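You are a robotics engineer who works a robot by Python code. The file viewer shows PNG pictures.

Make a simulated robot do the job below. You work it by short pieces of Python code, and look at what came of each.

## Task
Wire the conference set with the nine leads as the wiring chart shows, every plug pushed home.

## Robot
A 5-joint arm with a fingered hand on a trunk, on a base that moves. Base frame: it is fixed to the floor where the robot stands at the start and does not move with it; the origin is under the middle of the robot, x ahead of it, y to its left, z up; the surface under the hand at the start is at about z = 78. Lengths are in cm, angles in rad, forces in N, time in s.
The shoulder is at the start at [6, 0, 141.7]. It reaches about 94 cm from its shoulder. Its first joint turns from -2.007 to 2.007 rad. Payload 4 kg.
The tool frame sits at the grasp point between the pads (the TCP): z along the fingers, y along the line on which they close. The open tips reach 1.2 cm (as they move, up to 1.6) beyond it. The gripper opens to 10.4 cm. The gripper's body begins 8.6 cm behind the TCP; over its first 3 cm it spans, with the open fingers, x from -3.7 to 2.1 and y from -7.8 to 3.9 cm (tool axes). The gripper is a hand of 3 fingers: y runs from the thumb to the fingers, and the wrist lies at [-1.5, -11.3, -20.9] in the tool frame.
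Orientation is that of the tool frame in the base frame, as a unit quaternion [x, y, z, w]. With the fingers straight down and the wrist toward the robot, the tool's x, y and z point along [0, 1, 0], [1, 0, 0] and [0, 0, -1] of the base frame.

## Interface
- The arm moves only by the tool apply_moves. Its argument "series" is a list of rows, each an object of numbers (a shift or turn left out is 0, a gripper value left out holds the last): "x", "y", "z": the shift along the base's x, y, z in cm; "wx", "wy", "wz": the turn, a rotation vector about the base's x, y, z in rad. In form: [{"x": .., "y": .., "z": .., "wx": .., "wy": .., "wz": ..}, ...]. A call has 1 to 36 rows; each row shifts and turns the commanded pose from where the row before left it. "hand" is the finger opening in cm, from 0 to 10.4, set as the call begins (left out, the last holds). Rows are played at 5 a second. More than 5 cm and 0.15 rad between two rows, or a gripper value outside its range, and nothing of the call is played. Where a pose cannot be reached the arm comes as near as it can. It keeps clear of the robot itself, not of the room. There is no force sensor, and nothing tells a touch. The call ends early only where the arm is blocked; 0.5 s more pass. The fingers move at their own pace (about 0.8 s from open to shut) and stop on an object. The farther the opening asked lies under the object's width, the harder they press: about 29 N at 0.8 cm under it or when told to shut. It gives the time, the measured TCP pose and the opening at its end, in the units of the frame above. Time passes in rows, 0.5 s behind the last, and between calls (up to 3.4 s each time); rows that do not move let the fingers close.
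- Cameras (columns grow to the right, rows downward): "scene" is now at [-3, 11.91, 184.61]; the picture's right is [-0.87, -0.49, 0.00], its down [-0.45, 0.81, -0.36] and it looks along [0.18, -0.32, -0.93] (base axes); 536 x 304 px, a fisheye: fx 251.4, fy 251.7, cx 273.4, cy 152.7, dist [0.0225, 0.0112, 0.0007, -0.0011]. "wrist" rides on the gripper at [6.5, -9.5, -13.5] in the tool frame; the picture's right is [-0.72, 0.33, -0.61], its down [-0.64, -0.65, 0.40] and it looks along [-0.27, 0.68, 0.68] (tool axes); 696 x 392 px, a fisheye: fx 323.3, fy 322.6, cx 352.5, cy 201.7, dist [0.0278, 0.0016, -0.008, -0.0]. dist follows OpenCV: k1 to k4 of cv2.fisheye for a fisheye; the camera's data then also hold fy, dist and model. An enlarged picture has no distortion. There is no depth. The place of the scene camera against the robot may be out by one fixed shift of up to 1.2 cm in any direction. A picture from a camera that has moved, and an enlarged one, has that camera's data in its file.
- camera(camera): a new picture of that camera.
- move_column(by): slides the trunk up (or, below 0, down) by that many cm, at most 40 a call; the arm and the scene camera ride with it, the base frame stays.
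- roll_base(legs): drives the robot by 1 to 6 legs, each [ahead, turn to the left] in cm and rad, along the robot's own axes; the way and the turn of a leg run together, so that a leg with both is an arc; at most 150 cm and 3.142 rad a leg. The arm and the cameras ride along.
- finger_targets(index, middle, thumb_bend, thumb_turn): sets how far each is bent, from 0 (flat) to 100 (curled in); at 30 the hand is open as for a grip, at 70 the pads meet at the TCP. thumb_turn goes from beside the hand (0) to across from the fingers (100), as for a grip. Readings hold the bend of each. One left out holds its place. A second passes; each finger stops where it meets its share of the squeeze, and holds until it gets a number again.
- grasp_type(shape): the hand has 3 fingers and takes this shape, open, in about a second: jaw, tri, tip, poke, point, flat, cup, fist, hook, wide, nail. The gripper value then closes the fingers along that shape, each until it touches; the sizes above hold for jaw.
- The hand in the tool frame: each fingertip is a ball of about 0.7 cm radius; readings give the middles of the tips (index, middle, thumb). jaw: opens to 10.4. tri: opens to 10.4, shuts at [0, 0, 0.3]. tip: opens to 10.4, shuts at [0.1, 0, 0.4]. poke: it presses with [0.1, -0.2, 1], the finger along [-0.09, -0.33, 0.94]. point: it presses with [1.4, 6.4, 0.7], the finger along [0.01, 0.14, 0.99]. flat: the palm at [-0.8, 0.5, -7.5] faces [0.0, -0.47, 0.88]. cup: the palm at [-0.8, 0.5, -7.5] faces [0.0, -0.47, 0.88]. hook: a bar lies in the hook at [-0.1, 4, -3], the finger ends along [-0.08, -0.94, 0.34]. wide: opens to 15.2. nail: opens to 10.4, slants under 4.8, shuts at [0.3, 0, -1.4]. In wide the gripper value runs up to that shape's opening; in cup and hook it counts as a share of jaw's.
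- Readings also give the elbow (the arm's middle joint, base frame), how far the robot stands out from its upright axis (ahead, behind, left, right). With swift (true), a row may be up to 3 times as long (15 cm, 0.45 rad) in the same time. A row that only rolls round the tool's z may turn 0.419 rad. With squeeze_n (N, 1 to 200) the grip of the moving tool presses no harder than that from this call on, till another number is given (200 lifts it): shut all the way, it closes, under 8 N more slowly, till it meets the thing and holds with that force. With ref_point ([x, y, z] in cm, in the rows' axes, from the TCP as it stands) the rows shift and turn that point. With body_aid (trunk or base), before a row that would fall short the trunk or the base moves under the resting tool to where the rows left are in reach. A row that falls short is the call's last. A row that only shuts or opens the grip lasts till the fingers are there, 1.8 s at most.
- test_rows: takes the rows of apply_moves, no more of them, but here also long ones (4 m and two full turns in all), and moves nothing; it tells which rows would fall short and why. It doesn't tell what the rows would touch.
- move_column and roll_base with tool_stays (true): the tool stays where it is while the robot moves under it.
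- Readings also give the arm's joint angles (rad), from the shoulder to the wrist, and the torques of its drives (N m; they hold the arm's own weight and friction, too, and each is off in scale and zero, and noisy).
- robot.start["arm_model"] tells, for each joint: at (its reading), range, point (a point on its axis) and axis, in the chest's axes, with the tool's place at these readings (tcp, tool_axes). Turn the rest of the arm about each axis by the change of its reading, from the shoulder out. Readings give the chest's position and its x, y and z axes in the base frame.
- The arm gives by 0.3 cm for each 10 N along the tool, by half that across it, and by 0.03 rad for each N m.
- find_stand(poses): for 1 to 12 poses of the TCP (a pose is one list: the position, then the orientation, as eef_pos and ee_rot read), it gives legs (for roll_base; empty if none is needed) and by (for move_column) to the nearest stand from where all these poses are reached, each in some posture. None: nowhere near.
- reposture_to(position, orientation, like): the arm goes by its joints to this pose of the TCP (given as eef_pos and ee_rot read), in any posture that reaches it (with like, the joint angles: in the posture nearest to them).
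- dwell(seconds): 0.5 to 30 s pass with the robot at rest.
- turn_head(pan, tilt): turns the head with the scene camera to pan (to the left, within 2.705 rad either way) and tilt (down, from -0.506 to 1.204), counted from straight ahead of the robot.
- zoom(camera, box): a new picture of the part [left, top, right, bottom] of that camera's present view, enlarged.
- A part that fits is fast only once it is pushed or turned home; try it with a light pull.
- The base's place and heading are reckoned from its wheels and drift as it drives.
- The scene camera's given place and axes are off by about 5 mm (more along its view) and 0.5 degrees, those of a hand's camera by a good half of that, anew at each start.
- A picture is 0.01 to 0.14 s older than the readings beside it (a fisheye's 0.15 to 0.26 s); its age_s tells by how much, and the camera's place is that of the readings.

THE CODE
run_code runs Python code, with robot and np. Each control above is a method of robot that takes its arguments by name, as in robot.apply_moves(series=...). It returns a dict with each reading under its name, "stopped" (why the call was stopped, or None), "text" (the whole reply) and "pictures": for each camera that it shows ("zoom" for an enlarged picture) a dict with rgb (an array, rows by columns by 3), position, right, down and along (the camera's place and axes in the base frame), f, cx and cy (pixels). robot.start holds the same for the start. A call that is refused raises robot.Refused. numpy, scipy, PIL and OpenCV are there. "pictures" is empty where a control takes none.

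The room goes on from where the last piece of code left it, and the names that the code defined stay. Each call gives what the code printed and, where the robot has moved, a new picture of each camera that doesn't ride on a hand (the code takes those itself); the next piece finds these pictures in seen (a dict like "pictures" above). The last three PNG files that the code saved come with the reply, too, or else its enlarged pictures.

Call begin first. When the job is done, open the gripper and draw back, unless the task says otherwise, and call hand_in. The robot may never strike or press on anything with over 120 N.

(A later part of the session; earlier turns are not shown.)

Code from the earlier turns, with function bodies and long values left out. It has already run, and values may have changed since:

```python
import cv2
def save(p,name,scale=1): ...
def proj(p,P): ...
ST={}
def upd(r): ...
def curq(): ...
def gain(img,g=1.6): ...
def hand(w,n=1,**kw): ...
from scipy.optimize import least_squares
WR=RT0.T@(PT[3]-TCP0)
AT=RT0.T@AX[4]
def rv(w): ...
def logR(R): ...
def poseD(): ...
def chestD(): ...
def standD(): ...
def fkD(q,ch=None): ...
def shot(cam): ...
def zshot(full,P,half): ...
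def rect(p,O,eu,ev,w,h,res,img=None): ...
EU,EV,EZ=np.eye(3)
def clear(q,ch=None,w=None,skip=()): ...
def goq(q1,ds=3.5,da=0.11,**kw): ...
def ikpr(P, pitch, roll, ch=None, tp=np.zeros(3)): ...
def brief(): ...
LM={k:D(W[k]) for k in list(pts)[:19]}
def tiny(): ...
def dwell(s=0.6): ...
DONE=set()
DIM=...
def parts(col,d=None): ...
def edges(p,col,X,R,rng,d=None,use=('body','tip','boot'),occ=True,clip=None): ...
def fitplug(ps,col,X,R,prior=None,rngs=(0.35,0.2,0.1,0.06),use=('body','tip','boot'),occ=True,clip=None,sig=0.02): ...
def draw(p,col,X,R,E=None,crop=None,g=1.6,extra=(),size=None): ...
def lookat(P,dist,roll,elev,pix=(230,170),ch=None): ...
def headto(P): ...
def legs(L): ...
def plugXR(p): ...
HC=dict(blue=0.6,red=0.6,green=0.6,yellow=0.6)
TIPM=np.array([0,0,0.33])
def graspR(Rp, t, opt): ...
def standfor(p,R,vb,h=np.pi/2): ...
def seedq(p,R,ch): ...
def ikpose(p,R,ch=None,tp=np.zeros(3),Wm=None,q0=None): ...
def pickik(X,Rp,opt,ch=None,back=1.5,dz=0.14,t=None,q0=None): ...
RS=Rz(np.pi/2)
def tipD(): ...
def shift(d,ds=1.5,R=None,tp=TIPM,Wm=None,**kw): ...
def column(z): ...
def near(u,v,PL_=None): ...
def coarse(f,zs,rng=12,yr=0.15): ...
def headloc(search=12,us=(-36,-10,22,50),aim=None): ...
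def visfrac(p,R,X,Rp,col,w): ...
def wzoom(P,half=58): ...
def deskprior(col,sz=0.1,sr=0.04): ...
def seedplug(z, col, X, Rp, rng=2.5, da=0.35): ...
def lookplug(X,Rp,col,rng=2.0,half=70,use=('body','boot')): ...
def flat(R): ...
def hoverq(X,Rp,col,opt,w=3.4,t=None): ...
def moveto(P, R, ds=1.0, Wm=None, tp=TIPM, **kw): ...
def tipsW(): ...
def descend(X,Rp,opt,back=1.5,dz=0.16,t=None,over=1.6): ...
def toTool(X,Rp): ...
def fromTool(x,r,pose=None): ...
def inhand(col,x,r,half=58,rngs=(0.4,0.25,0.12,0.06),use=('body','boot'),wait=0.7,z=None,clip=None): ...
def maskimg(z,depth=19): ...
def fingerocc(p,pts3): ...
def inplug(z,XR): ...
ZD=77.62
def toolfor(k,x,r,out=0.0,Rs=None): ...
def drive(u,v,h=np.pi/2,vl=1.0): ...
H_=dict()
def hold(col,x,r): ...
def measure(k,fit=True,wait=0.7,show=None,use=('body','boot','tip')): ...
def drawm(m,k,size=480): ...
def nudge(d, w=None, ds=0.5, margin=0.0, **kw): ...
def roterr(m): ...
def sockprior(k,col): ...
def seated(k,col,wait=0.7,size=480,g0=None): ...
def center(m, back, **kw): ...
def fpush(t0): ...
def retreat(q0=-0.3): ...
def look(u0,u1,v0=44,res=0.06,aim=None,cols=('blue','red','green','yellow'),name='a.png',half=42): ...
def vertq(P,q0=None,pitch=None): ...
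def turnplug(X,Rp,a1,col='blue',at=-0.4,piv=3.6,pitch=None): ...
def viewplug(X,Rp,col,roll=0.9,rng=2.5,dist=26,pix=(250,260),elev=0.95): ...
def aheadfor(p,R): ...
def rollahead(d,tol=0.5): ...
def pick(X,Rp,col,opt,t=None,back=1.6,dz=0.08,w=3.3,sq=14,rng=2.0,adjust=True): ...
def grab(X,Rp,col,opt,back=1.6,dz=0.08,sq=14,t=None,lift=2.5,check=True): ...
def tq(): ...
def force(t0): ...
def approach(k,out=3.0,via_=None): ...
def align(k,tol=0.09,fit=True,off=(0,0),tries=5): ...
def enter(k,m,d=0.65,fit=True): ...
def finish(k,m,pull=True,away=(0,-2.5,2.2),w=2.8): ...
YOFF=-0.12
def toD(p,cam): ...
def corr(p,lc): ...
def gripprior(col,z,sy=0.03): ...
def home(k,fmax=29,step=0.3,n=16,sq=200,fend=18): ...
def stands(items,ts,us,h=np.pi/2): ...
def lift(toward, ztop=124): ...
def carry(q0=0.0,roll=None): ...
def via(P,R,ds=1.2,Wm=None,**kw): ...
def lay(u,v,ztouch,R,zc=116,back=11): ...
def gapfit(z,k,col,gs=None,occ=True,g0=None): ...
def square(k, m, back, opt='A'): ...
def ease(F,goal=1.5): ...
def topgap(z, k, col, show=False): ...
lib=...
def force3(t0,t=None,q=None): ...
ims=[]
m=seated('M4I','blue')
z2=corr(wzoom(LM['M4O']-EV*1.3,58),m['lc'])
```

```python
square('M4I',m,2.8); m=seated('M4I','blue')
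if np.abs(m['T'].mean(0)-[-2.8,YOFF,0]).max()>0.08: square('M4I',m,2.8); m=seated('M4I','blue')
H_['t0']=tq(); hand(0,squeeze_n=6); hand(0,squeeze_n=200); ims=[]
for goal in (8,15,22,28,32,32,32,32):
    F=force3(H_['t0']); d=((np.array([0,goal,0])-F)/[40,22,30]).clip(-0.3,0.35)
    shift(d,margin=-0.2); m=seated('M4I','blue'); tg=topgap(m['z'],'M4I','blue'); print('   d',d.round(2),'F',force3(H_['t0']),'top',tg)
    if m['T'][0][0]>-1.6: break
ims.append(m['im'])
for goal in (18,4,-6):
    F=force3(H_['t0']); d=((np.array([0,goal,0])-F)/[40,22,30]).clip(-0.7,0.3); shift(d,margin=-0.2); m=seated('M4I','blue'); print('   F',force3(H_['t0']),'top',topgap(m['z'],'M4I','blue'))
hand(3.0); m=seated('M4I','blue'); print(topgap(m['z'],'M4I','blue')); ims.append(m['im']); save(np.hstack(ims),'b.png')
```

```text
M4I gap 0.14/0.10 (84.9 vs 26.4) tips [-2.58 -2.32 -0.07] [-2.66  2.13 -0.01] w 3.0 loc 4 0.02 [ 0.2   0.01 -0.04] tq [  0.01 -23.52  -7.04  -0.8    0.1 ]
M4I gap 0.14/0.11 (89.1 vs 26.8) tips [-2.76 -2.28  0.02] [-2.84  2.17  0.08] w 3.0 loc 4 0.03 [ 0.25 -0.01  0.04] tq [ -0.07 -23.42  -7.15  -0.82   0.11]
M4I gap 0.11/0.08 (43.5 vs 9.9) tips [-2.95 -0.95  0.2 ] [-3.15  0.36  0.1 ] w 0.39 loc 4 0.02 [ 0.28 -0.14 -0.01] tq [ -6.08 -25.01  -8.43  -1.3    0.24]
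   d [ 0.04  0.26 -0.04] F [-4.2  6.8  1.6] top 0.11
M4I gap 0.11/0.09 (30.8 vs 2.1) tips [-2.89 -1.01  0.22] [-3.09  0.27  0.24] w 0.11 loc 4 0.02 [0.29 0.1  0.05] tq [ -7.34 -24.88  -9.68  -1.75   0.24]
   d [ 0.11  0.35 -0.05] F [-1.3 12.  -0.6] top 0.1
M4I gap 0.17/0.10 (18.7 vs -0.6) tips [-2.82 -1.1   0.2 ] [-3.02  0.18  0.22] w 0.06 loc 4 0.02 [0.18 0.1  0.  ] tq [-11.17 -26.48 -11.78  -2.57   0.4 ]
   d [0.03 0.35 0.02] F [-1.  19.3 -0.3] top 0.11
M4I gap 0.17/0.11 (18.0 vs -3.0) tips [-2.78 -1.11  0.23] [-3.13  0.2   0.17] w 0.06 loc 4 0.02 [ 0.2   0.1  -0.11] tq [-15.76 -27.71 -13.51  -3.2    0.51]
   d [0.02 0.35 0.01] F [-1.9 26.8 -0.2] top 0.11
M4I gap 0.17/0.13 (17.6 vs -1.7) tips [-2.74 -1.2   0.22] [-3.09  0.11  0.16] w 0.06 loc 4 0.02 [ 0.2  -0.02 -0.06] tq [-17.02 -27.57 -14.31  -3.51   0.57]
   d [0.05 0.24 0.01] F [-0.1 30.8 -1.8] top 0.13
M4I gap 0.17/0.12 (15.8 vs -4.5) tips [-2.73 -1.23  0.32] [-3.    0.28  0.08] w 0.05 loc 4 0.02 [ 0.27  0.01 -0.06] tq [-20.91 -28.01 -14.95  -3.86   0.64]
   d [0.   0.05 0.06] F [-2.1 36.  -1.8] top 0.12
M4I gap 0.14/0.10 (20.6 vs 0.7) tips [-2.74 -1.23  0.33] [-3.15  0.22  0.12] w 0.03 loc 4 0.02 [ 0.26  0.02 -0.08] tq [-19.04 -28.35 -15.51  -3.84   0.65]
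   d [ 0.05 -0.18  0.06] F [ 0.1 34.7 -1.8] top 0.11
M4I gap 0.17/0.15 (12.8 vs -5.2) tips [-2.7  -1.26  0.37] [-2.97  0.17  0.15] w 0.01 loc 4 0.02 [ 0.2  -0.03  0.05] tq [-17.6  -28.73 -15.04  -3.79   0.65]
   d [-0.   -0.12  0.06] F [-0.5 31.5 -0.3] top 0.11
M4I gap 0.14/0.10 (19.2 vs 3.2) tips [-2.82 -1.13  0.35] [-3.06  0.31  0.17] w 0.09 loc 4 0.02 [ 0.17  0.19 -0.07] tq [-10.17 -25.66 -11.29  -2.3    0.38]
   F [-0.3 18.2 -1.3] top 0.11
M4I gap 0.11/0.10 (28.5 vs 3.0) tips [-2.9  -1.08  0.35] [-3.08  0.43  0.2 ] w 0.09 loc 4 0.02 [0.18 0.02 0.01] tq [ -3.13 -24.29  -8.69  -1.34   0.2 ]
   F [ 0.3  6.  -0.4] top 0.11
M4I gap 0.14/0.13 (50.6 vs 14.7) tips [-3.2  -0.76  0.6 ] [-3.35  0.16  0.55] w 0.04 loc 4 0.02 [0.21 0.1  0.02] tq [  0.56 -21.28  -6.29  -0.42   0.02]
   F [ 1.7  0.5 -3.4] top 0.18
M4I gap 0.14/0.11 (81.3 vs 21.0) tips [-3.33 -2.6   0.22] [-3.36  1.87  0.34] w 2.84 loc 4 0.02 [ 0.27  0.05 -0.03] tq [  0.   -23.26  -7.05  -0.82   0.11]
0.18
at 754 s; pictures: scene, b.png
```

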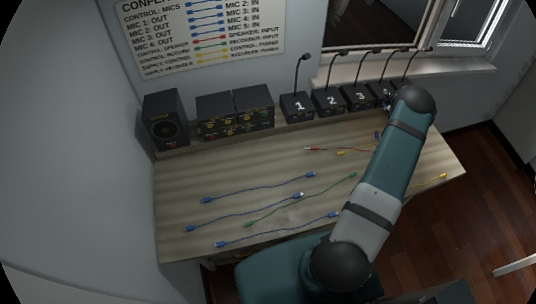

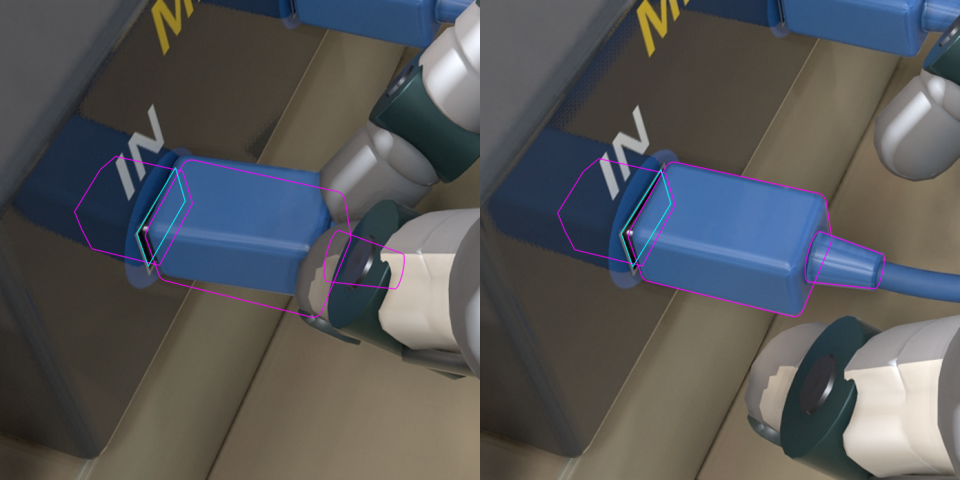

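```python
import io,contextlib
lib=r'''
def quiet(f,*a,**k):
    with contextlib.redirect_stdout(io.StringIO()): return f(*a,**k)
def fstep(goal,lim=0.3,fwd=0.35):
    F=force3(H_['t0']); d=((np.array(goal,float)-F)/[45,22,32]); d[0]*=abs(F[0]-goal[0])>0.8; d[2]*=abs(F[2]-goal[2])>0.8
    d=np.clip(d,[-lim,-0.7,-lim],[lim,fwd,lim]); shift(d,margin=-0.3,ds=0.3); return d
def gapnow(k):
    m=quiet(seated,k,H_['col']); m['tg']=topgap(m['z'],k,H_['col']); m['F3']=force3(H_['t0']); m['F']=m['F3'][1]; return m
def unload(goal=0):
    for i in range(5):
        F=force3(H_['t0'])
        if F[1]<goal+1.5: break
        fstep([0,goal-1,0]); dwell(0.5)
    return force3(H_['t0'])
def pinchpush(k,fmax=21,n=14,gap=gapnow):
    hand(0,squeeze_n=200); m=gap(k); log=[]; x0=None
    for i in range(n):
        log.append((m['tg'],*m['F3'].tolist()))
        if m['F']>fmax or (m['F']>10 and m['T'][0][0]>-0.95) or (m['tg']<0.2 and m['F']>15): break
        fstep([0,min(fmax+3,max(m['F'],0)+8),0]); m=gap(k)
    print(' pinch',log); return m
def rearpush(k,opt='A',fmax=31,back=None):
    col=H_['col']; back=back or DIM[col]['L']+0.22; m=quiet(seated,k,col); square(k,m,back,opt); m=quiet(seated,k,col)
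    for i in range(2):
        if np.abs(m['T'].mean(0)-[-back,YOFF,0]).max()>0.1: square(k,m,back,opt); m=quiet(seated,k,col)
    H_['t0']=tq(); hand(0,squeeze_n=6); hand(0,squeeze_n=200); dwell(0.5); log=[]; ok=0
    for goal in (8,15,21,26,fmax,fmax,fmax,fmax,fmax,fmax):
        fstep([0,goal,0]); m=gapnow(k); log.append((m['tg'],*m['F3'].tolist()))
        ok+=m['tg']<0.2 and m['F']>20
        if ok>=2: break
    print(' rear',log); unload(); hand(2.9); m=gapnow(k); print(k,'after rear push: gap',round(m['gap'],2),'top',m['tg']); return m
def seat(k,opt='A',away=(0,-2.5,2.2),rear=True):
    m=pinchpush(k); F=unload(-4 if m['tg']<0.2 else 0); hand(2.9); m=gapnow(k); print(k,'pull',F,'gap',round(m['gap'],2),'top',m['tg'])
    if rear and (m['gap']>0.085 or m['tg']>0.16) and m['gap']<DIM[H_['col']]['tl']-0.2: m=rearpush(k,opt)
    if m['gap']<0.14 and m['tg']<0.22: DONE.add(k); shift(away,margin=-0.1); print(k,'HOME')
    return m
def plugin(k,tol=0.07,tries=3):
    col=H_['col']
    for i in range(tries):
        m=quiet(align,k,tol); a=(m['e'].round(2),m['ang'].round(1)); im=m['im']; m=quiet(enter,k,m)
        if 0.12<m['e'][1]<0.3 and m['F']<4: nudge([0,0.25,0]); m=quiet(measure,k); m['F']=force(H_['t0'])
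        print(k,'aligned',a,'entered',m['e'].round(2),'F',m['F'],'fit',m['info']['n'],m['info']['rms'],'loc',m['lc']['n'])
        if m['e'][1]>0.22: m['im0']=im; return m
        nudge([0,-0.7,0])
    m['im0']=im; m['fail']=True; return m
'''
exec(lib); open('lib30.py','w').write(lib)
DONE.add('M4I'); shift([0,-1.5,2.5],margin=0); shift([-2,-4,6]); retreat(-0.1); TV,PL=look(15,60,v0=48,res=0.07)
```

```text
blue [34.4 65.3] 62
red [44.8 53.7] -13
green [15.7 50.5] -128
yellow [56.1 60.9] 6
at 766 s; pictures: scene, a.png
```

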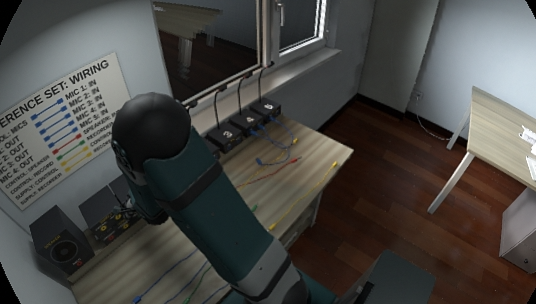

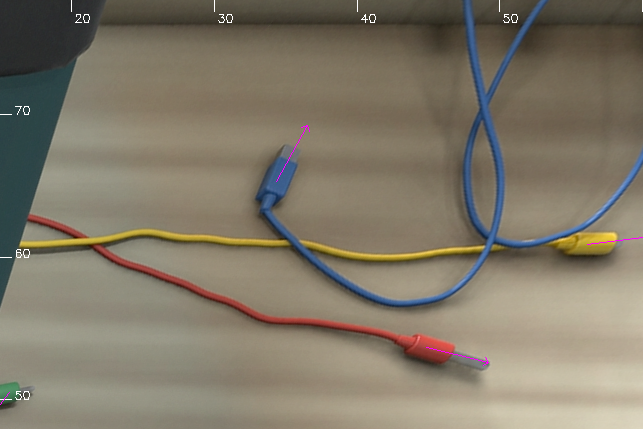

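```python
X,Rp=plugXR(near(34.4,65.3)); column(117)
qm=curq(); qm[0]=0.8; goq(qm)
X1,R1,i1=viewplug(X,Rp,'blue')
Xe,Re=turnplug(X1,R1,np.radians(99)); hand(3.2)
X2,R2,i2=viewplug(Xe,Re,'blue'); save(np.hstack([i1,i2]),'a.png',0.7)
stands([('free',X2,flat(R2),'A'),('M3O',LM['M3O'],RS,'A')],(52,56,59),(standD()[0],))
```

```text
plug [34.53 66.4  78.2 ] rpy [ 0.5  1.1 66.2] seed 0.92 99 96 0.066
plug [32.53 66.97 78.2 ] rpy [ 0.1  0.5 74.8] seed 0.89 100 96 0.053
t 52 free u-12: v 27.7 r 34
t 52 M3O u-12: v 14.9 r 50
t 56 free u-12: v 26.1 r 34
t 56 M3O u-12: v 12.2 r 51
t 59 free u-12: v 25.0 r 35
t 59 M3O u-12: v 10.4 r 52
at 786 s; pictures: scene, a.png
```

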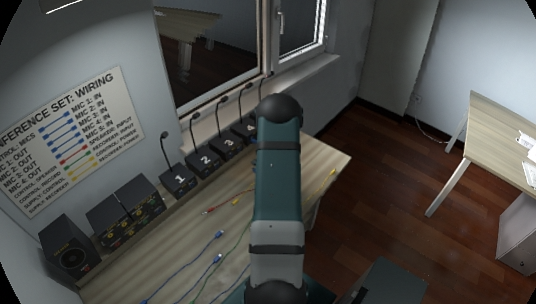

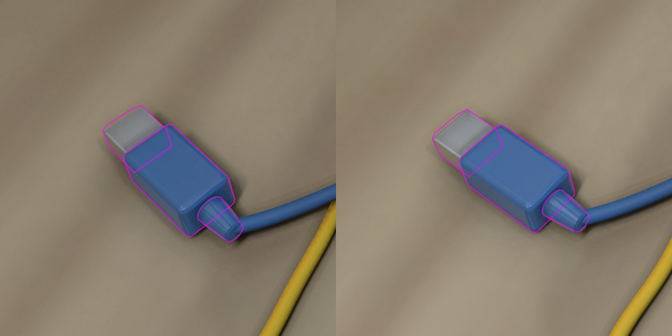

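```python
Xe,Re=turnplug(X2,R2,np.radians(98),at=0.85); hand(3.2)
X2,R2,i2=viewplug(Xe,Re,'blue'); save(i2,'a.png',0.7)
stands([('free',X2,flat(R2),'A')],(52,56,59),(standD()[0],))
```

```text
plug [30.88 66.75 78.21] rpy [-0.1  0.6 96.9] seed 0.93 104 103 0.044
t 52 free u-12: v -5.9 r 58
t 56 free u-12: v -9.3 r 60
t 59 free u-12: v -11.7 r 61
at 798 s; pictures: scene, a.png
```

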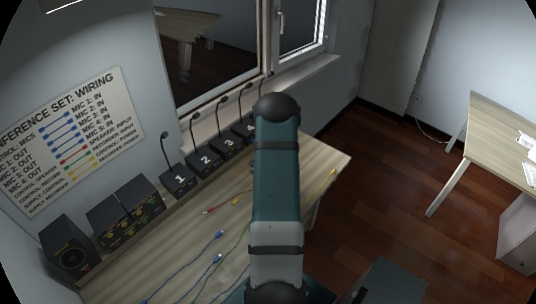

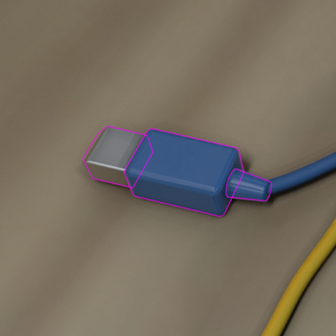

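```python
Xe,Re=turnplug(X2,R2,np.radians(85),at=0.85); hand(3.2)
X2,R2,i2=viewplug(Xe,Re,'blue')
column(115)
X,Rp,im=pick(X2,R2,'blue','A',t=55.5)
ims=grab(X,Rp,'blue','A',sq=18); save(np.hstack(ims),'a.png',0.7)
p,R=toolfor('M3O',H_['x'],H_['r'],0.5); print(aheadfor(p,R)); brief()
```

```text
plug [31.21 66.6  78.22] rpy [ 0.1  0.5 88.6] seed 0.93 101 95 0.052
roll ahead -4.7
grasp t 55.4 err 0.0 hover [ 0.  -4.   2.4] 0.88 clear (0.83, 'f', 'desk')
plug [31.33 66.75 78.23] rpy [ 0.1  0.7 88.7] seed 0.94 105 103 0.052
t 55.1 tips in plug axes [-1.48 -2.21  0.14] [-1.45  2.42  0.17]
plug [31.19 66.78 78.22] rpy [-0.3  0.6 88.8] seed 0.95 73 69 0.073
  centring [ 0.11 -0.01  0.22]
plug [31.4  66.64 78.21] rpy [-0.6  0.9 88.5] seed 0.95 77 71 0.09
  centring [ 0.05 -0.1   0.22]
plug [31.34 66.75 78.15] rpy [-0.1  0.4 88.4] seed 0.91 69 65 0.04
  centring [-0.1  -0.02  0.18]
inhand x [ 0.7  -0.18  1.84] d [ 0.481 -0.03   0.876] dx [-0.05  0.17 -0.03] drot [-0.5  5.9  2. ] tips [-1.6  -1.4   0.19] [-1.75  1.18  0.17] w 1.14 69 61 0.096
3.905578752522045
t 826.5 tcp [31.14 64.62 80.94] q [ 0.773  1.178  1.689 -0.824  1.171] w 1.14 stand [-12.471   7.84    1.576] z 115.51
at 826 s; pictures: scene, a.png
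```

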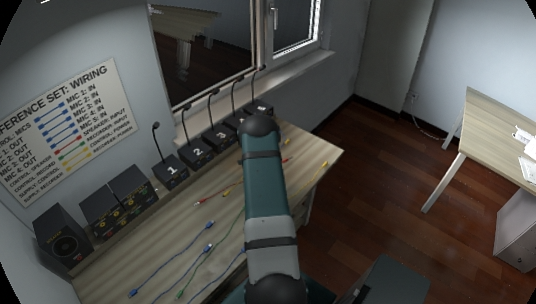

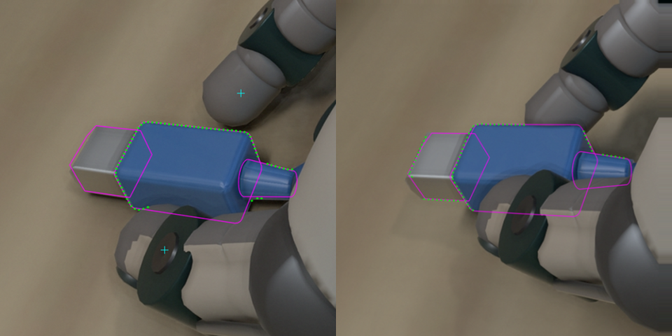

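```python
s_=open('lib22.py').read().replace("dz=0.08","dz=0.22"); open('lib22.py','w').write(s_); exec(s_); VMAX=12.5
shift([1,-2,4.3]); rollahead(3.9)
approach('M3O'); m=plugin('M3O'); ims=[m['im0'],m['im']]
if 'fail' not in m:
    nudge([0,0.3,0],ds=0.2); m=seat('M3O'); ims.append(m['im'])
save(np.hstack(ims),'a.png',0.8)
```

```text
M3O aligned (array([-0.06, -0.26, -0.02]), array([-1. , -0.7, -0.3])) entered [ 0.1   0.3  -0.13] F 3.6 fit 57 0.095 loc 6
 pinch [(0.96, -1.7, 5.2, -0.5), (0.75, -0.5, 7.3, -1.1), (0.6, -0.9, 10.7, -0.7), (0.43, -1.1, 16.3, -0.8), (0.07, 0.7, 15.9, -0.8)]
M3O pull [ 2.  -5.  -0.8] gap 0.08 top 0.1
M3O HOME
at 852 s; pictures: scene, a.png
```

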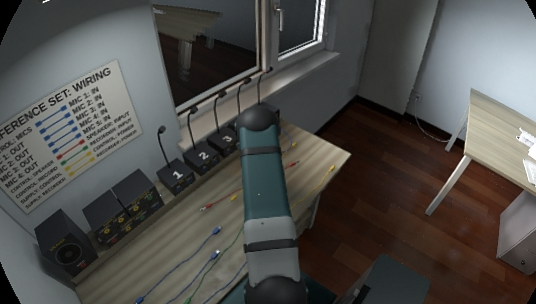

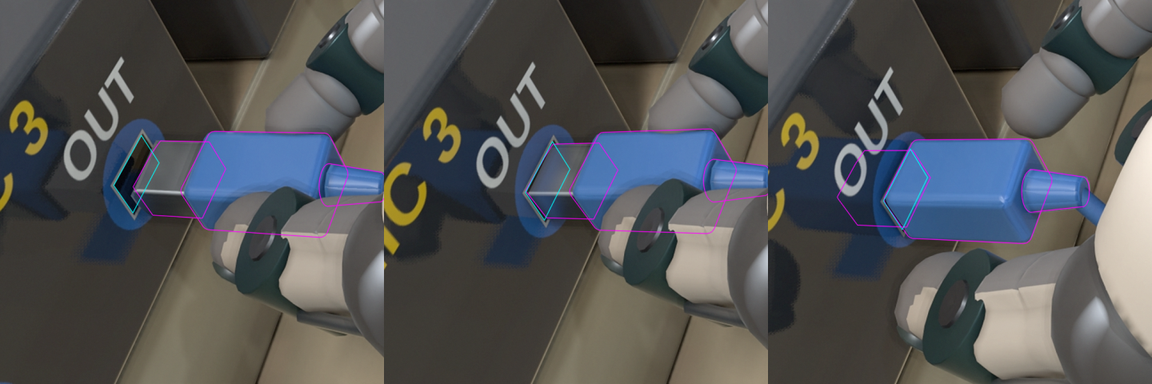

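```python
shift([-2,-4,6]); retreat(0.0); column(122)
X,Rp=plugXR(dict(col='red',c=np.array([5,65.6,0]),a=np.radians(165)))
R=graspR(Rp,np.radians(46),'A'); u_=standfor(X-1.6*Rp[:,0],R,9)[0]; print(u_)
f,lc=drive(u_,9); column(116); hand(3.2)
lib=r'''
def sizeup(X,Rp,col,views):
    zs=[]
    for roll,elev in views:
        for d in (24,26,28,31):
            q=lookat(X-Rp[:,0]*0.5,d,roll,elev,pix=(230,230))
            if clear(q)[0]>3: break
        goq(q,ds=2.5); dwell(0.7); zs.append(wzoom(X-Rp[:,0]*0.5,58))
    return zs
'''
exec(lib); open('lib31.py','w').write(lib)
qm=curq(); qm[0]=-0.45; goq(qm)
zs=sizeup(X,Rp,'red',[(0.9,0.95)]); z=zs[0]; H_.clear()
X1,R1,sc=seedplug(z,'red',X,Rp,2); X1,R1,info=fitplug([z],'red',X1,R1,deskprior('red',0.03),use=('body','boot')); print(X1,np.degrees(logR(R1)),info['rms'])
z2=wzoom([14,60.8,78.2],58)
top=np.hstack([rect(z,np.r_[X1[:2],ZD+.6],R1[:,0],R1[:,1],9,3,0.0125),rect(z2,[13.6,60.8,ZD+.6],-EU,-EV,7,3,0.0125)]); save(gain(top),'a.png')
```

```text
37.33898618245916
headloc (20.3, 6.6, -1.0, -1.6, 0.0) 66 66 0.04 moved [ 0.583  1.387 -0.003] stand [36.391  2.65   1.599]
headloc (22.2, 2.2, 0.0, -0.0, 0.0) 68 68 0.05 moved [0.085 0.238 0.003] stand [37.374  9.031  1.425]
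[ 3.283 66.334 78.232] [ -0.118  -0.949 165.013] 0.225
at 887 s; pictures: scene, a.png
```

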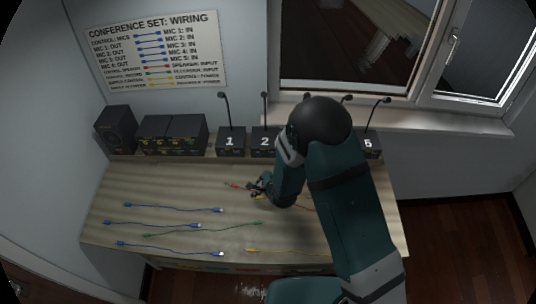

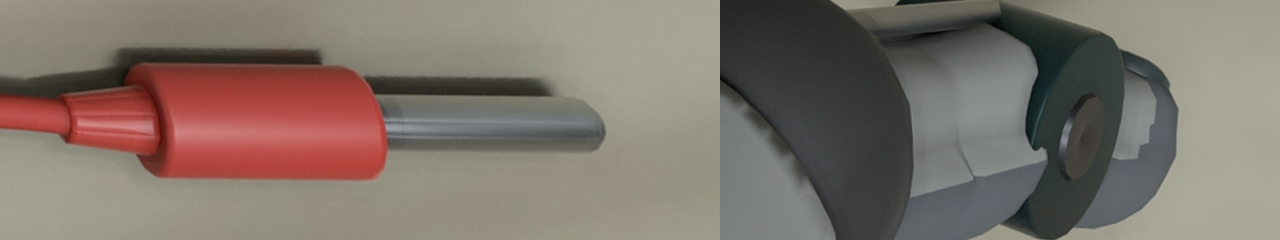

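```python
lib=r'''
def dims1(z,col,X,R,names=('L','R','tl','tr','b0','b1')):
    d=dict(DIM[col])
    for rg in (0.2,0.12,0.08,0.05):
        e_=edges(z,col,X,R,rg,d=d)
        def res(x):
            dd=dict(d); dd.update({k:d[k]+x[6+i] for i,k in enumerate(names)}); PP=parts(col,dd); Rn=R@rv(x[3:6])
            P=np.array([PP[e['k']][e['i0']]*(1-e['s'])+PP[e['k']][e['i1']]*e['s'] for e in e_])
            o=((proj(z,X+x[:3]+P@Rn.T)-np.array([e['m'] for e in e_]))*np.array([e['n'] for e in e_])).sum(1)/e_[0]['ppc']/0.015
            return np.r_[o,(X[2]+x[2]-ZD-dd['R'])/0.005,Rn[2,0]/0.003,Rn[2,1]/0.003,x[6:]/0.2]
        x=least_squares(res,np.zeros(6+len(names)),loss='soft_l1').x; X=X+x[:3]; R=R@rv(x[3:6]); d.update({k:round(float(d[k]+x[6+i]),3) for i,k in enumerate(names)})
    return X,R,d
'''
exec(lib); open('lib32.py','w').write(lib)
for c in ('red','yellow','green'): DIM[c].update(L=2.6,R=0.65,r=0.12,b0=0.37,b1=0.25); HC[c]=0.65
DIM['red'].update(tl=3.0,tr=0.3,ch=0.25); DIM['yellow'].update(tl=1.0,tr=0.275,ch=0.22); DIM['green'].update(tl=1.4,tr=0.175,ch=0.16)
X1,R1,info=fitplug([z],'red',X1,R1,deskprior('red',0.03),use=('body','boot'))
X1,R1,d=dims1(z,'red',X1,R1); print(X1,d); DIM['red']=d; i1=draw(z,'red',X1+R1[:,0]*0,R1,crop=4.4,size=640)
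Xy,Ry=plugXR(dict(col='yellow',c=np.array([14.4,60.8,0]),a=np.radians(182)))
zy=sizeup(Xy,Ry,'yellow',[(0.9,0.95)])[0]
Xy,Ry,sc=seedplug(zy,'yellow',Xy,Ry,2); Xy,Ry,info=fitplug([zy],'yellow',Xy,Ry,deskprior('yellow',0.03),use=('body','boot'))
Xy,Ry,d=dims1(zy,'yellow',Xy,Ry); print(Xy,d); DIM['yellow']=d
save(np.hstack([i1,draw(zy,'yellow',Xy,Ry,crop=3.2,size=640)]),'a.png')
```

```text
[ 3.308 66.342 78.256] {'L': 2.716, 'R': 0.636, 'r': 0.12, 'tl': 2.995, 'tr': 0.314, 'bl': 1.0, 'b0': 0.368, 'b1': 0.261, 'ch': 0.25}
[12.517 60.942 78.282] {'L': 2.677, 'R': 0.662, 'r': 0.12, 'tl': 0.928, 'tr': 0.219, 'bl': 1.0, 'b0': 0.376, 'b1': 0.262, 'ch': 0.22}
at 889 s; pictures: scene, a.png
```

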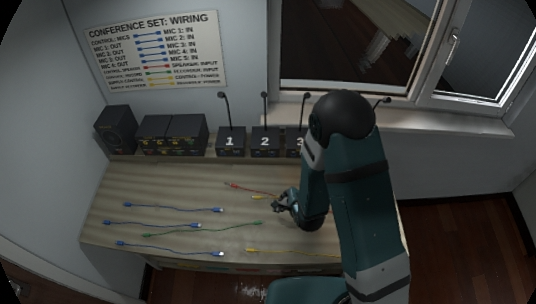

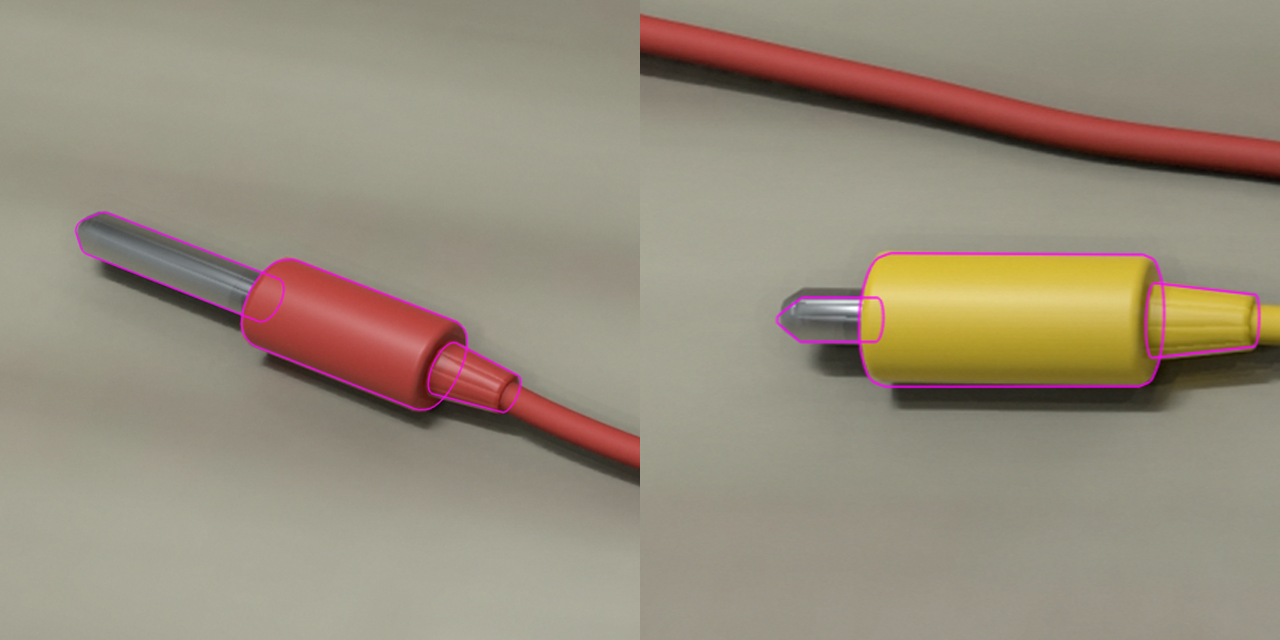

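```python
for c in ('red','yellow','green'): DIM[c].update(L=2.68,R=0.645,b0=0.37,b1=0.26); HC[c]=0.65
DIM['yellow'].update(tl=0.94,tr=0.275); DIM['red'].update(tl=3.0,tr=0.315)
X,Rp,im=pick(X1,R1,'red','A',t=46,w=3.0)
ims=grab(X,Rp,'red','A',back=1.7,dz=0.17,sq=14,lift=1.5); save(np.hstack(ims),'a.png',0.8); brief()
```

```text
roll ahead -2.3
grasp t 46.3 err 0.0 hover [-0.  -4.   2.4] 0.88 clear (1.11, 'f', 'desk')
plug [ 3.31 66.27 78.31] rpy [ -0.5  -0.1 164.4] seed 0.94 100 100 0.043
t 46.4 tips in plug axes [-1.53 -2.02  0.13] [-1.58  2.58  0.28]
plug [ 3.24 66.22 78.3 ] rpy [  0.1   0.3 164.3] seed 0.95 79 77 0.048
  centring [0.05 0.06 0.07]
inhand x [ 1.   -0.14  1.65] d [ 0.689 -0.06   0.722] dx [-0.    0.2   0.06] drot [-0.  -0.3  3.4] tips [-1.62 -1.27  0.29] [-1.61  1.04  0.35] w 1.44 107 107 0.045
t 902.6 tcp [ 5.19 65.72 80.16] q [-0.641  1.115  1.827 -0.784  1.052] w 1.44 stand [37.082  6.989  1.426] z 116.33
at 903 s; pictures: scene, a.png
```

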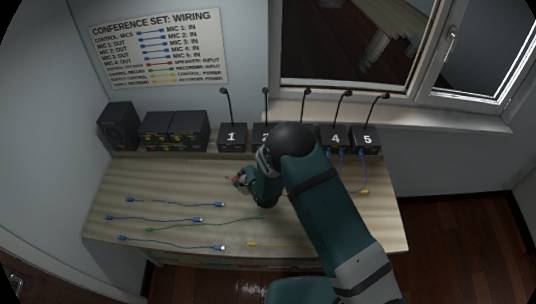

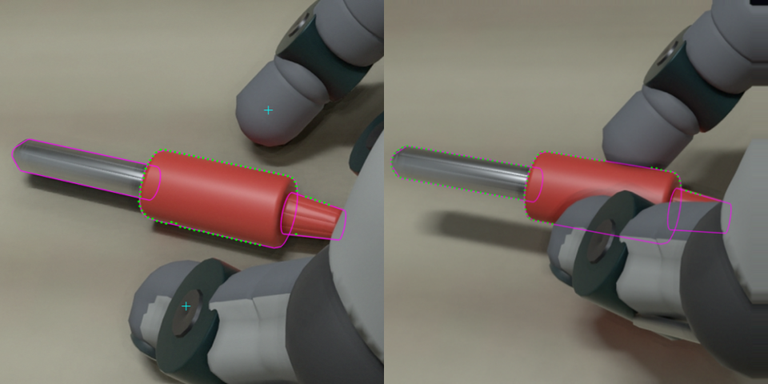

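```python
shift([0,0,0.8],margin=0.3); upd(robot.move_column(by=-8,tool_stays=True))
shift([-33,0,0.5],ds=0.9,margin=0.5,Wm=np.eye(3)*1.5); brief()
H_['x'],H_['r'],im=inhand('red',H_['x'],H_['r'],use=('body','boot','tip'))
headto([15,62,78]); dwell(0.5); f=shot('scene'); a=zshot(f,[20,62,78],70); save(np.hstack([gain(a['rgb']),cv2.resize(im,(536,536))]),'a.png',0.9)
```

```text
t 913.7 tcp [-27.85  65.68  81.23] q [-0.995  1.346  0.84   0.003  1.251] w 1.27 stand [37.228  6.993  1.426] z 108.58
inhand x [ 0.95 -0.1   1.67] d [ 0.685 -0.041  0.728] dx [-0.02 -0.04 -0.05] drot [ 0.   0.4 -1.1] tips [-1.58 -1.27  0.33] [-1.57  1.01  0.34] w 1.27 104 104 0.035
at 916 s; pictures: scene, a.png
```

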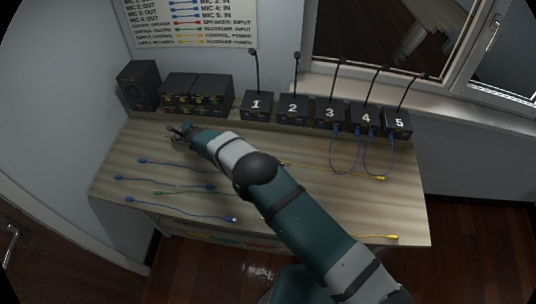

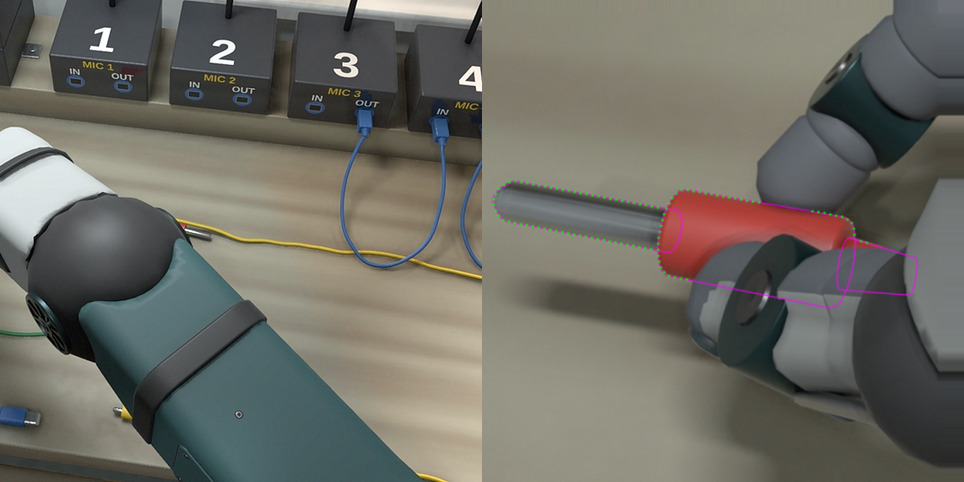

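```python
shift([1,0,6],ds=1.0,margin=0.3,Wm=np.eye(3)*1.5); upd(robot.move_column(by=12)); upd(robot.move_column(by=12)); shift([4,-2,0],ds=1); upd(robot.move_column(by=10)); shift([6,-1,128-tipD()[2]],ds=1.0,Wm=np.eye(3)*1.5); brief()
carry(0.2); dwell(1)
H_['x'],H_['r'],im=inhand('red',H_['x'],H_['r'],use=('body','boot','tip'))
headto([5,62,78]); dwell(0.5); f=shot('scene'); a=zshot(f,[8,62,78],70); save(np.hstack([gain(a['rgb']),cv2.resize(im,(536,536))]),'a.png',0.9)
```

```text
t 927.9 tcp [-16.87  62.45 128.19] q [-0.929  0.777  1.555 -0.141  1.216] w 0.0 stand [37.184  6.864  1.426] z 142.31
inhand x [ 0.61 -0.14  2.49] d [ 0.779 -0.06   0.625] dx [ 0.37  0.03 -0.8 ] drot [-0.2 -8.   1.1] tips [-1.48 -0.48  1.44] [-1.86  0.23  1.35] w 0.0 21 13 0.242
at 944 s; pictures: scene, a.png
```

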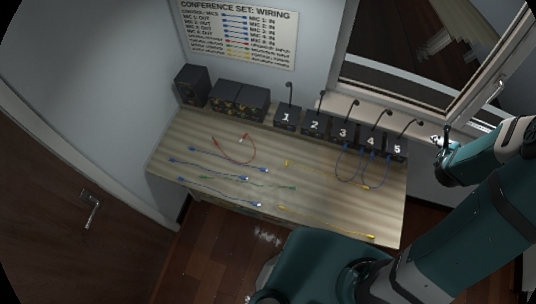

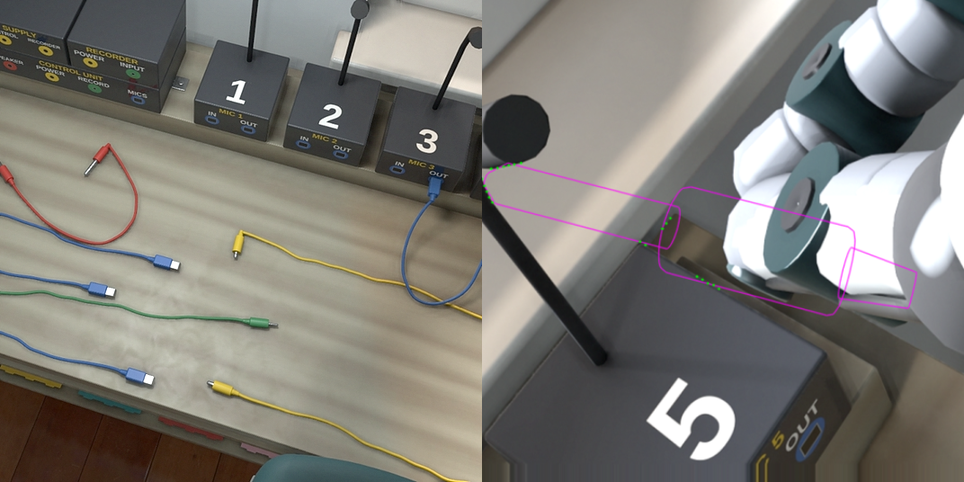

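```python
hand(3.0); H_.clear()
q=curq(); q[0]=0.7; goq(q); column(125); f,lc=headloc(search=4)
TV,PL=look(-56,36,v0=36,res=0.075,aim=[-8,60,78])
```

```text
headloc (23.9, 2.2, 0.0, -0.0, 0.0) 72 72 0.03 moved [ 0.011 -0.029 -0.   ] stand [37.211  6.819  1.425]
blue [-0.9 55. ] 0
blue [-39.1  54.5] 175
blue [-8.4 48.1] 2
blue [-46.4  45.3] 178
blue [ 0.4 38. ] 1
blue [-37.1  37.7] 177
red [-15.8  69.8] -106
red [-28.5  61.6] 141
green [14.8 50.3] 11
green [-26.5  42.4] -171
yellow [ 8.8 61.4] -86
yellow [13.  39.9] 176
at 954 s; pictures: scene, a.png
```

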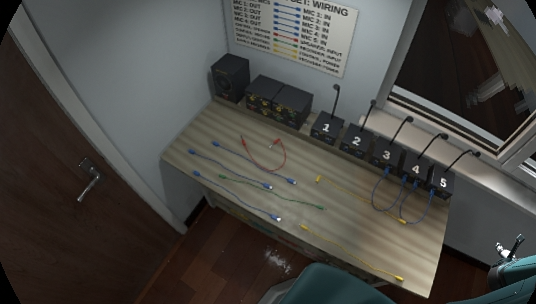

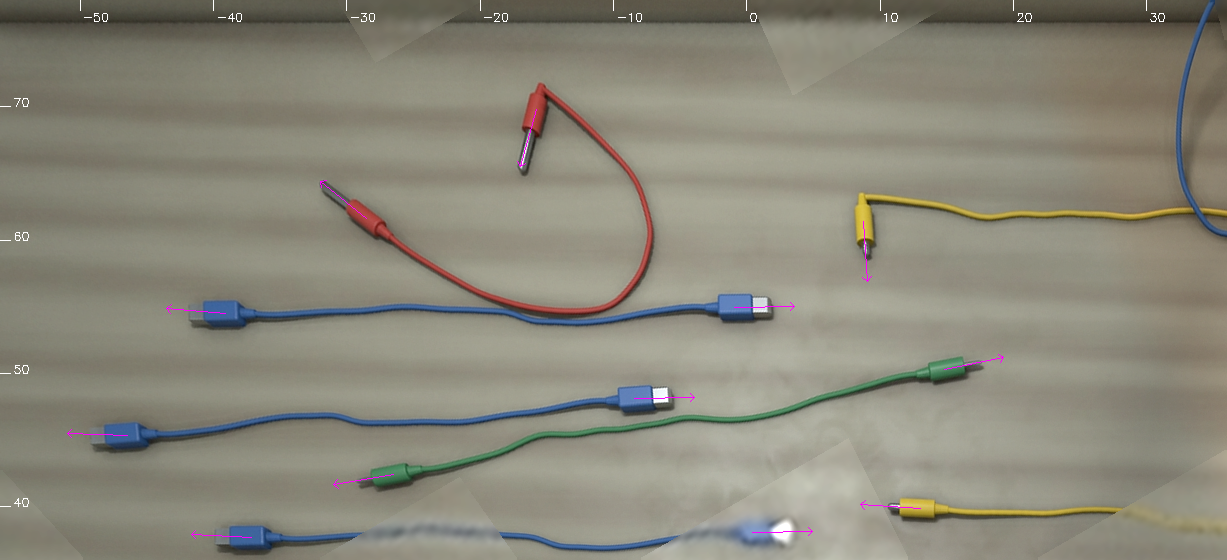

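```python
s_=open('lib19.py').read().replace("T=(p+z['tips'][[0,2]]@R.T-X)@RS","T=(p+(z['tips'][[0,2]]+[0,YOFF,0])@R.T-X)@RS"); open('lib19.py','w').write(s_); exec(s_); exec(open('lib27.py').read())
s_=open('lib30.py').read().replace("[-back,YOFF,0]","[-back,0,0]").replace("shift(away,margin=-0.1)","shift(-3.5*poseD()[1][:,2],margin=-0.1)"); open('lib30.py','w').write(s_); exec(s_)
lib=r'''
def roundpose(k,x,r,out,ch=None):
    c,A=ch or chestD(); s=c+A@np.array([6,0,0.]); best=None
    for ph in np.radians(np.arange(-130,131,1.0)):
        p,R=toolfor(k,x,r,out,rv(EV*ph)@RS); w=p+R@WR; a=R@AT; h=(w-s)[:2]; h/=np.linalg.norm(h); e=abs(h[0]*a[1]-h[1]*a[0])+(a[2]>0)*5+(h@a[:2]<-0.2)*5
        if best is None or e<best[0]: best=(e,ph,p,R)
    tp=x+r[:,0]; q,e,w=ikpose(best[2],best[3],ch,tp,np.diag([6,0.3,6]))
    return q,e,np.degrees(best[1]),np.degrees(w)
def approachr(k,gap=1.6,margin=0.8):
    col=H_['col']; q,e,ph,w=roundpose(k,H_['x'],H_['r'],DIM[col]['tl']+gap); qh=roundpose(k,H_['x'],H_['r'],0)[0]; qb=roundpose(k,H_['x'],H_['r'],DIM[col]['tl']+gap+3)[0]
    print('roll',round(ph),'err',round(e,2),w.round(1),q,'clear at home',clear(qh,skip=('tip',)))
    z=LM[k][2]-tipD()[2]
    if z>1: shift([0,0,min(z,5)],ds=1.0,margin=0.3)
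    goq(qb,ds=1.0,da=0.05,margin=margin); goq(q,ds=1.0,margin=margin)
def outof(d=6): shift(-d*poseD()[1][:,2],margin=0,Wm=np.eye(3)*3)
'''
exec(lib); open('lib33.py','w').write(lib)
X,Rp=plugXR(near(-28.5,61.6))
goq([0.0,0.3,2.4,-0.3,0.9]); f,lc=drive(-20,8); column(120)
X,Rp,im=pick(X,Rp,'red','A',w=3.0); save(im,'a.png',0.7); print(pickik(X,flat(Rp),'A')[1:3]); brief()
```

```text
headloc (10.2, 2.8, 0.5, 2.4, 0.0) 35 35 0.05 moved [-0.969 -2.396 -0.005] stand [-18.739   1.745   1.561]
headloc (6.3, 0.5, 0.0, -0.0, 0.01) 22 22 0.05 moved [-0.255 -0.028 -0.007] stand [-20.527   8.005   1.77 ]
grasp t 42.7 err 0.0 hover [-0.  -4.   2.4] 0.88 clear (1.21, 'f', 'desk')
plug [-29.67  62.32  78.43] rpy [ -0.5   1.3 142. ] seed 0.93 99 92 0.08
(np.float64(1.2126156552395182e-13), np.float64(42.018757389703765))
t 984.2 tcp [-25.81  64.45  81.3 ] q [ 0.187  1.126  2.124 -1.052  0.963] w 3.14 stand [-20.372   8.01    1.77 ] z 120.55
at 984 s; pictures: scene, a.png
```

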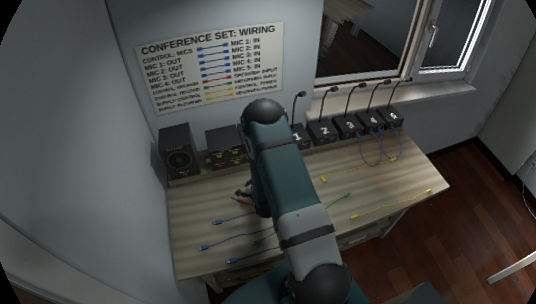

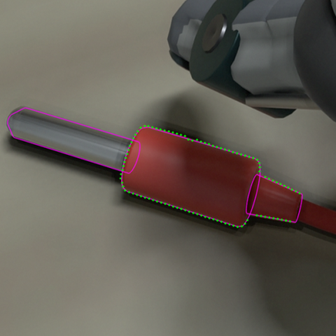

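```python
ims=grab(X,Rp,'red','A',back=1.75,dz=0.14,sq=18,lift=2)
approachr('SPK'); brief()
if ST['grip_width']>0.7:
    m=measure('SPK'); ims.append(m['im'])
save(np.hstack(ims),'a.png',0.8)
```

```text
t 41.6 tips in plug axes [-1.86 -2.12  0.24] [-1.96  2.24  0.26]
plug [-29.69  62.24  78.39] rpy [  0.3   1.  141.9] seed 0.96 78 77 0.094
  centring [ 0.   -0.04  0.12]
plug [-29.69  62.15  78.31] rpy [  0.    0.2 143.1] seed 0.96 67 67 0.126
  centring [ 0.01  0.02 -0.03]
inhand x [ 1.18 -0.12  1.63] d [0.735 0.005 0.678] dx [ 0.01  0.1  -0.08] drot [-0.   0.8 -1.4] tips [-1.68 -1.15  0.27] [-1.84  0.94  0.38] w 1.28 101 101 0.089
roll 64 err 0.0 [ 0.  -0.5 -0. ] [-0.24   1.025  1.829 -0.358  2.605] clear at home (2.07, 'f', 'spk')
t 1003.3 tcp [-48.18  69.84  85.29] q [-0.237  1.023  1.826 -0.353  2.602] w 0.02 stand [-20.277   8.111   1.77 ] z 120.55
at 1003 s; pictures: scene, a.png
```

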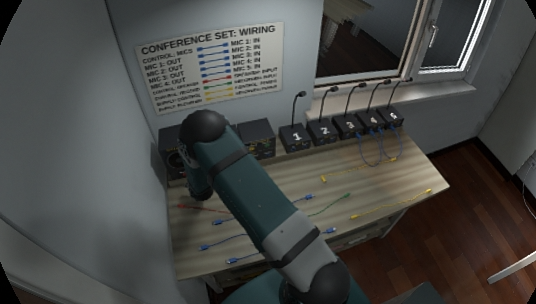

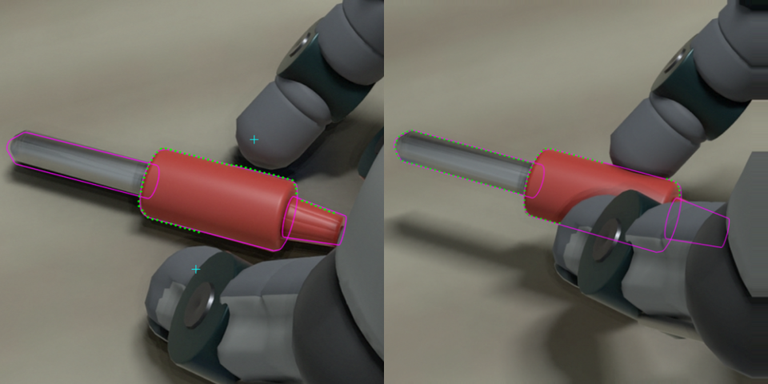

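```python
H_.clear(); hand(3); shift([6,-6,9],Wm=np.eye(3)*1.0); goq(ikpr([-25,55,98],0.7,1.0))
upd(robot.grasp_type(shape='nail')); ims=[]
for w in (2.6,1.3):
    hand(w); dwell(0.6); print(ST['fingertips'],ST['bend']); z=wzoom(np.array([345.,265]),75); im=gain(z['rgb']).copy()
    for T in np.array(ST['fingertips'])[[0,2]]:
        u,v=proj(z,z['tool'][0]+z['tool'][1]@T); cv2.drawMarker(im,(int(u),int(v)),(0,255,255),cv2.MARKER_CROSS,12,1)
    ims.append(im)
    if w==1.3: zN=z
save(np.hstack(ims),'b.png'); hand(2.6)
goq([1.2,0.35,2.35,-0.5,1.0]); TV,PL=look(-58,5,v0=46,res=0.075)
```

```text
Traceback (most recent call last):
  File "code90", line 2, in <module>
    H_.clear(); hand(3); shift([6,-6,9],Wm=np.eye(3)*1.0); goq(ikpr([-25,55,98],0.7,1.0))
                                                               ~~~~^^^^^^^^^^^^^^^^^^^^^
RuntimeError: ik [ 0.201  0.454  2.566 -0.689  0.99 ] [ 1.849 -0.21  -0.416  1.204 -0.19 ]
at 1007 s; pictures: scene
```

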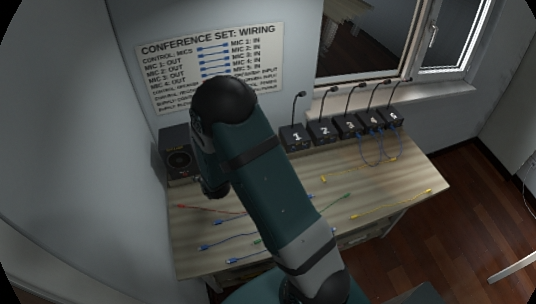

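```python
goq([0.3,0.45,2.3,-0.5,1.0])
upd(robot.grasp_type(shape='nail')); ims=[]
for w in (2.6,1.3):
    hand(w); dwell(0.6); print(ST['fingertips'],ST['bend']); z=wzoom(np.array([345.,265]),75); im=gain(z['rgb']).copy()
    for T in np.array(ST['fingertips'])[[0,2]]:
        u,v=proj(z,z['tool'][0]+z['tool'][1]@T); cv2.drawMarker(im,(int(u),int(v)),(0,255,255),cv2.MARKER_CROSS,12,1)
    ims.append(im)
    if w==1.3: zN=z
save(np.hstack(ims),'b.png'); hand(2.6)
goq([1.2,0.35,2.35,-0.5,1.0]); TV,PL=look(-58,5,v0=46,res=0.075)
```

```text
[[0.14, 2.0, -1.4], [-0.89, -0.48, -4.7], [0.15, -2.11, -1.46]] [71.0, 93.0, 50.0, 100.0]
[[0.25, 1.32, -1.26], [-0.89, -0.48, -4.7], [0.22, -1.39, -1.53]] [73.0, 93.0, 50.0, 100.0]
blue [-0.9 54.8] 7
blue [-39.1  54.3] 179
blue [-8.4 47.9] 8
red [-53.2  65.8] 156
red [-16.5  55.2] 136
at 1021 s; pictures: scene, b.png, a.png
```

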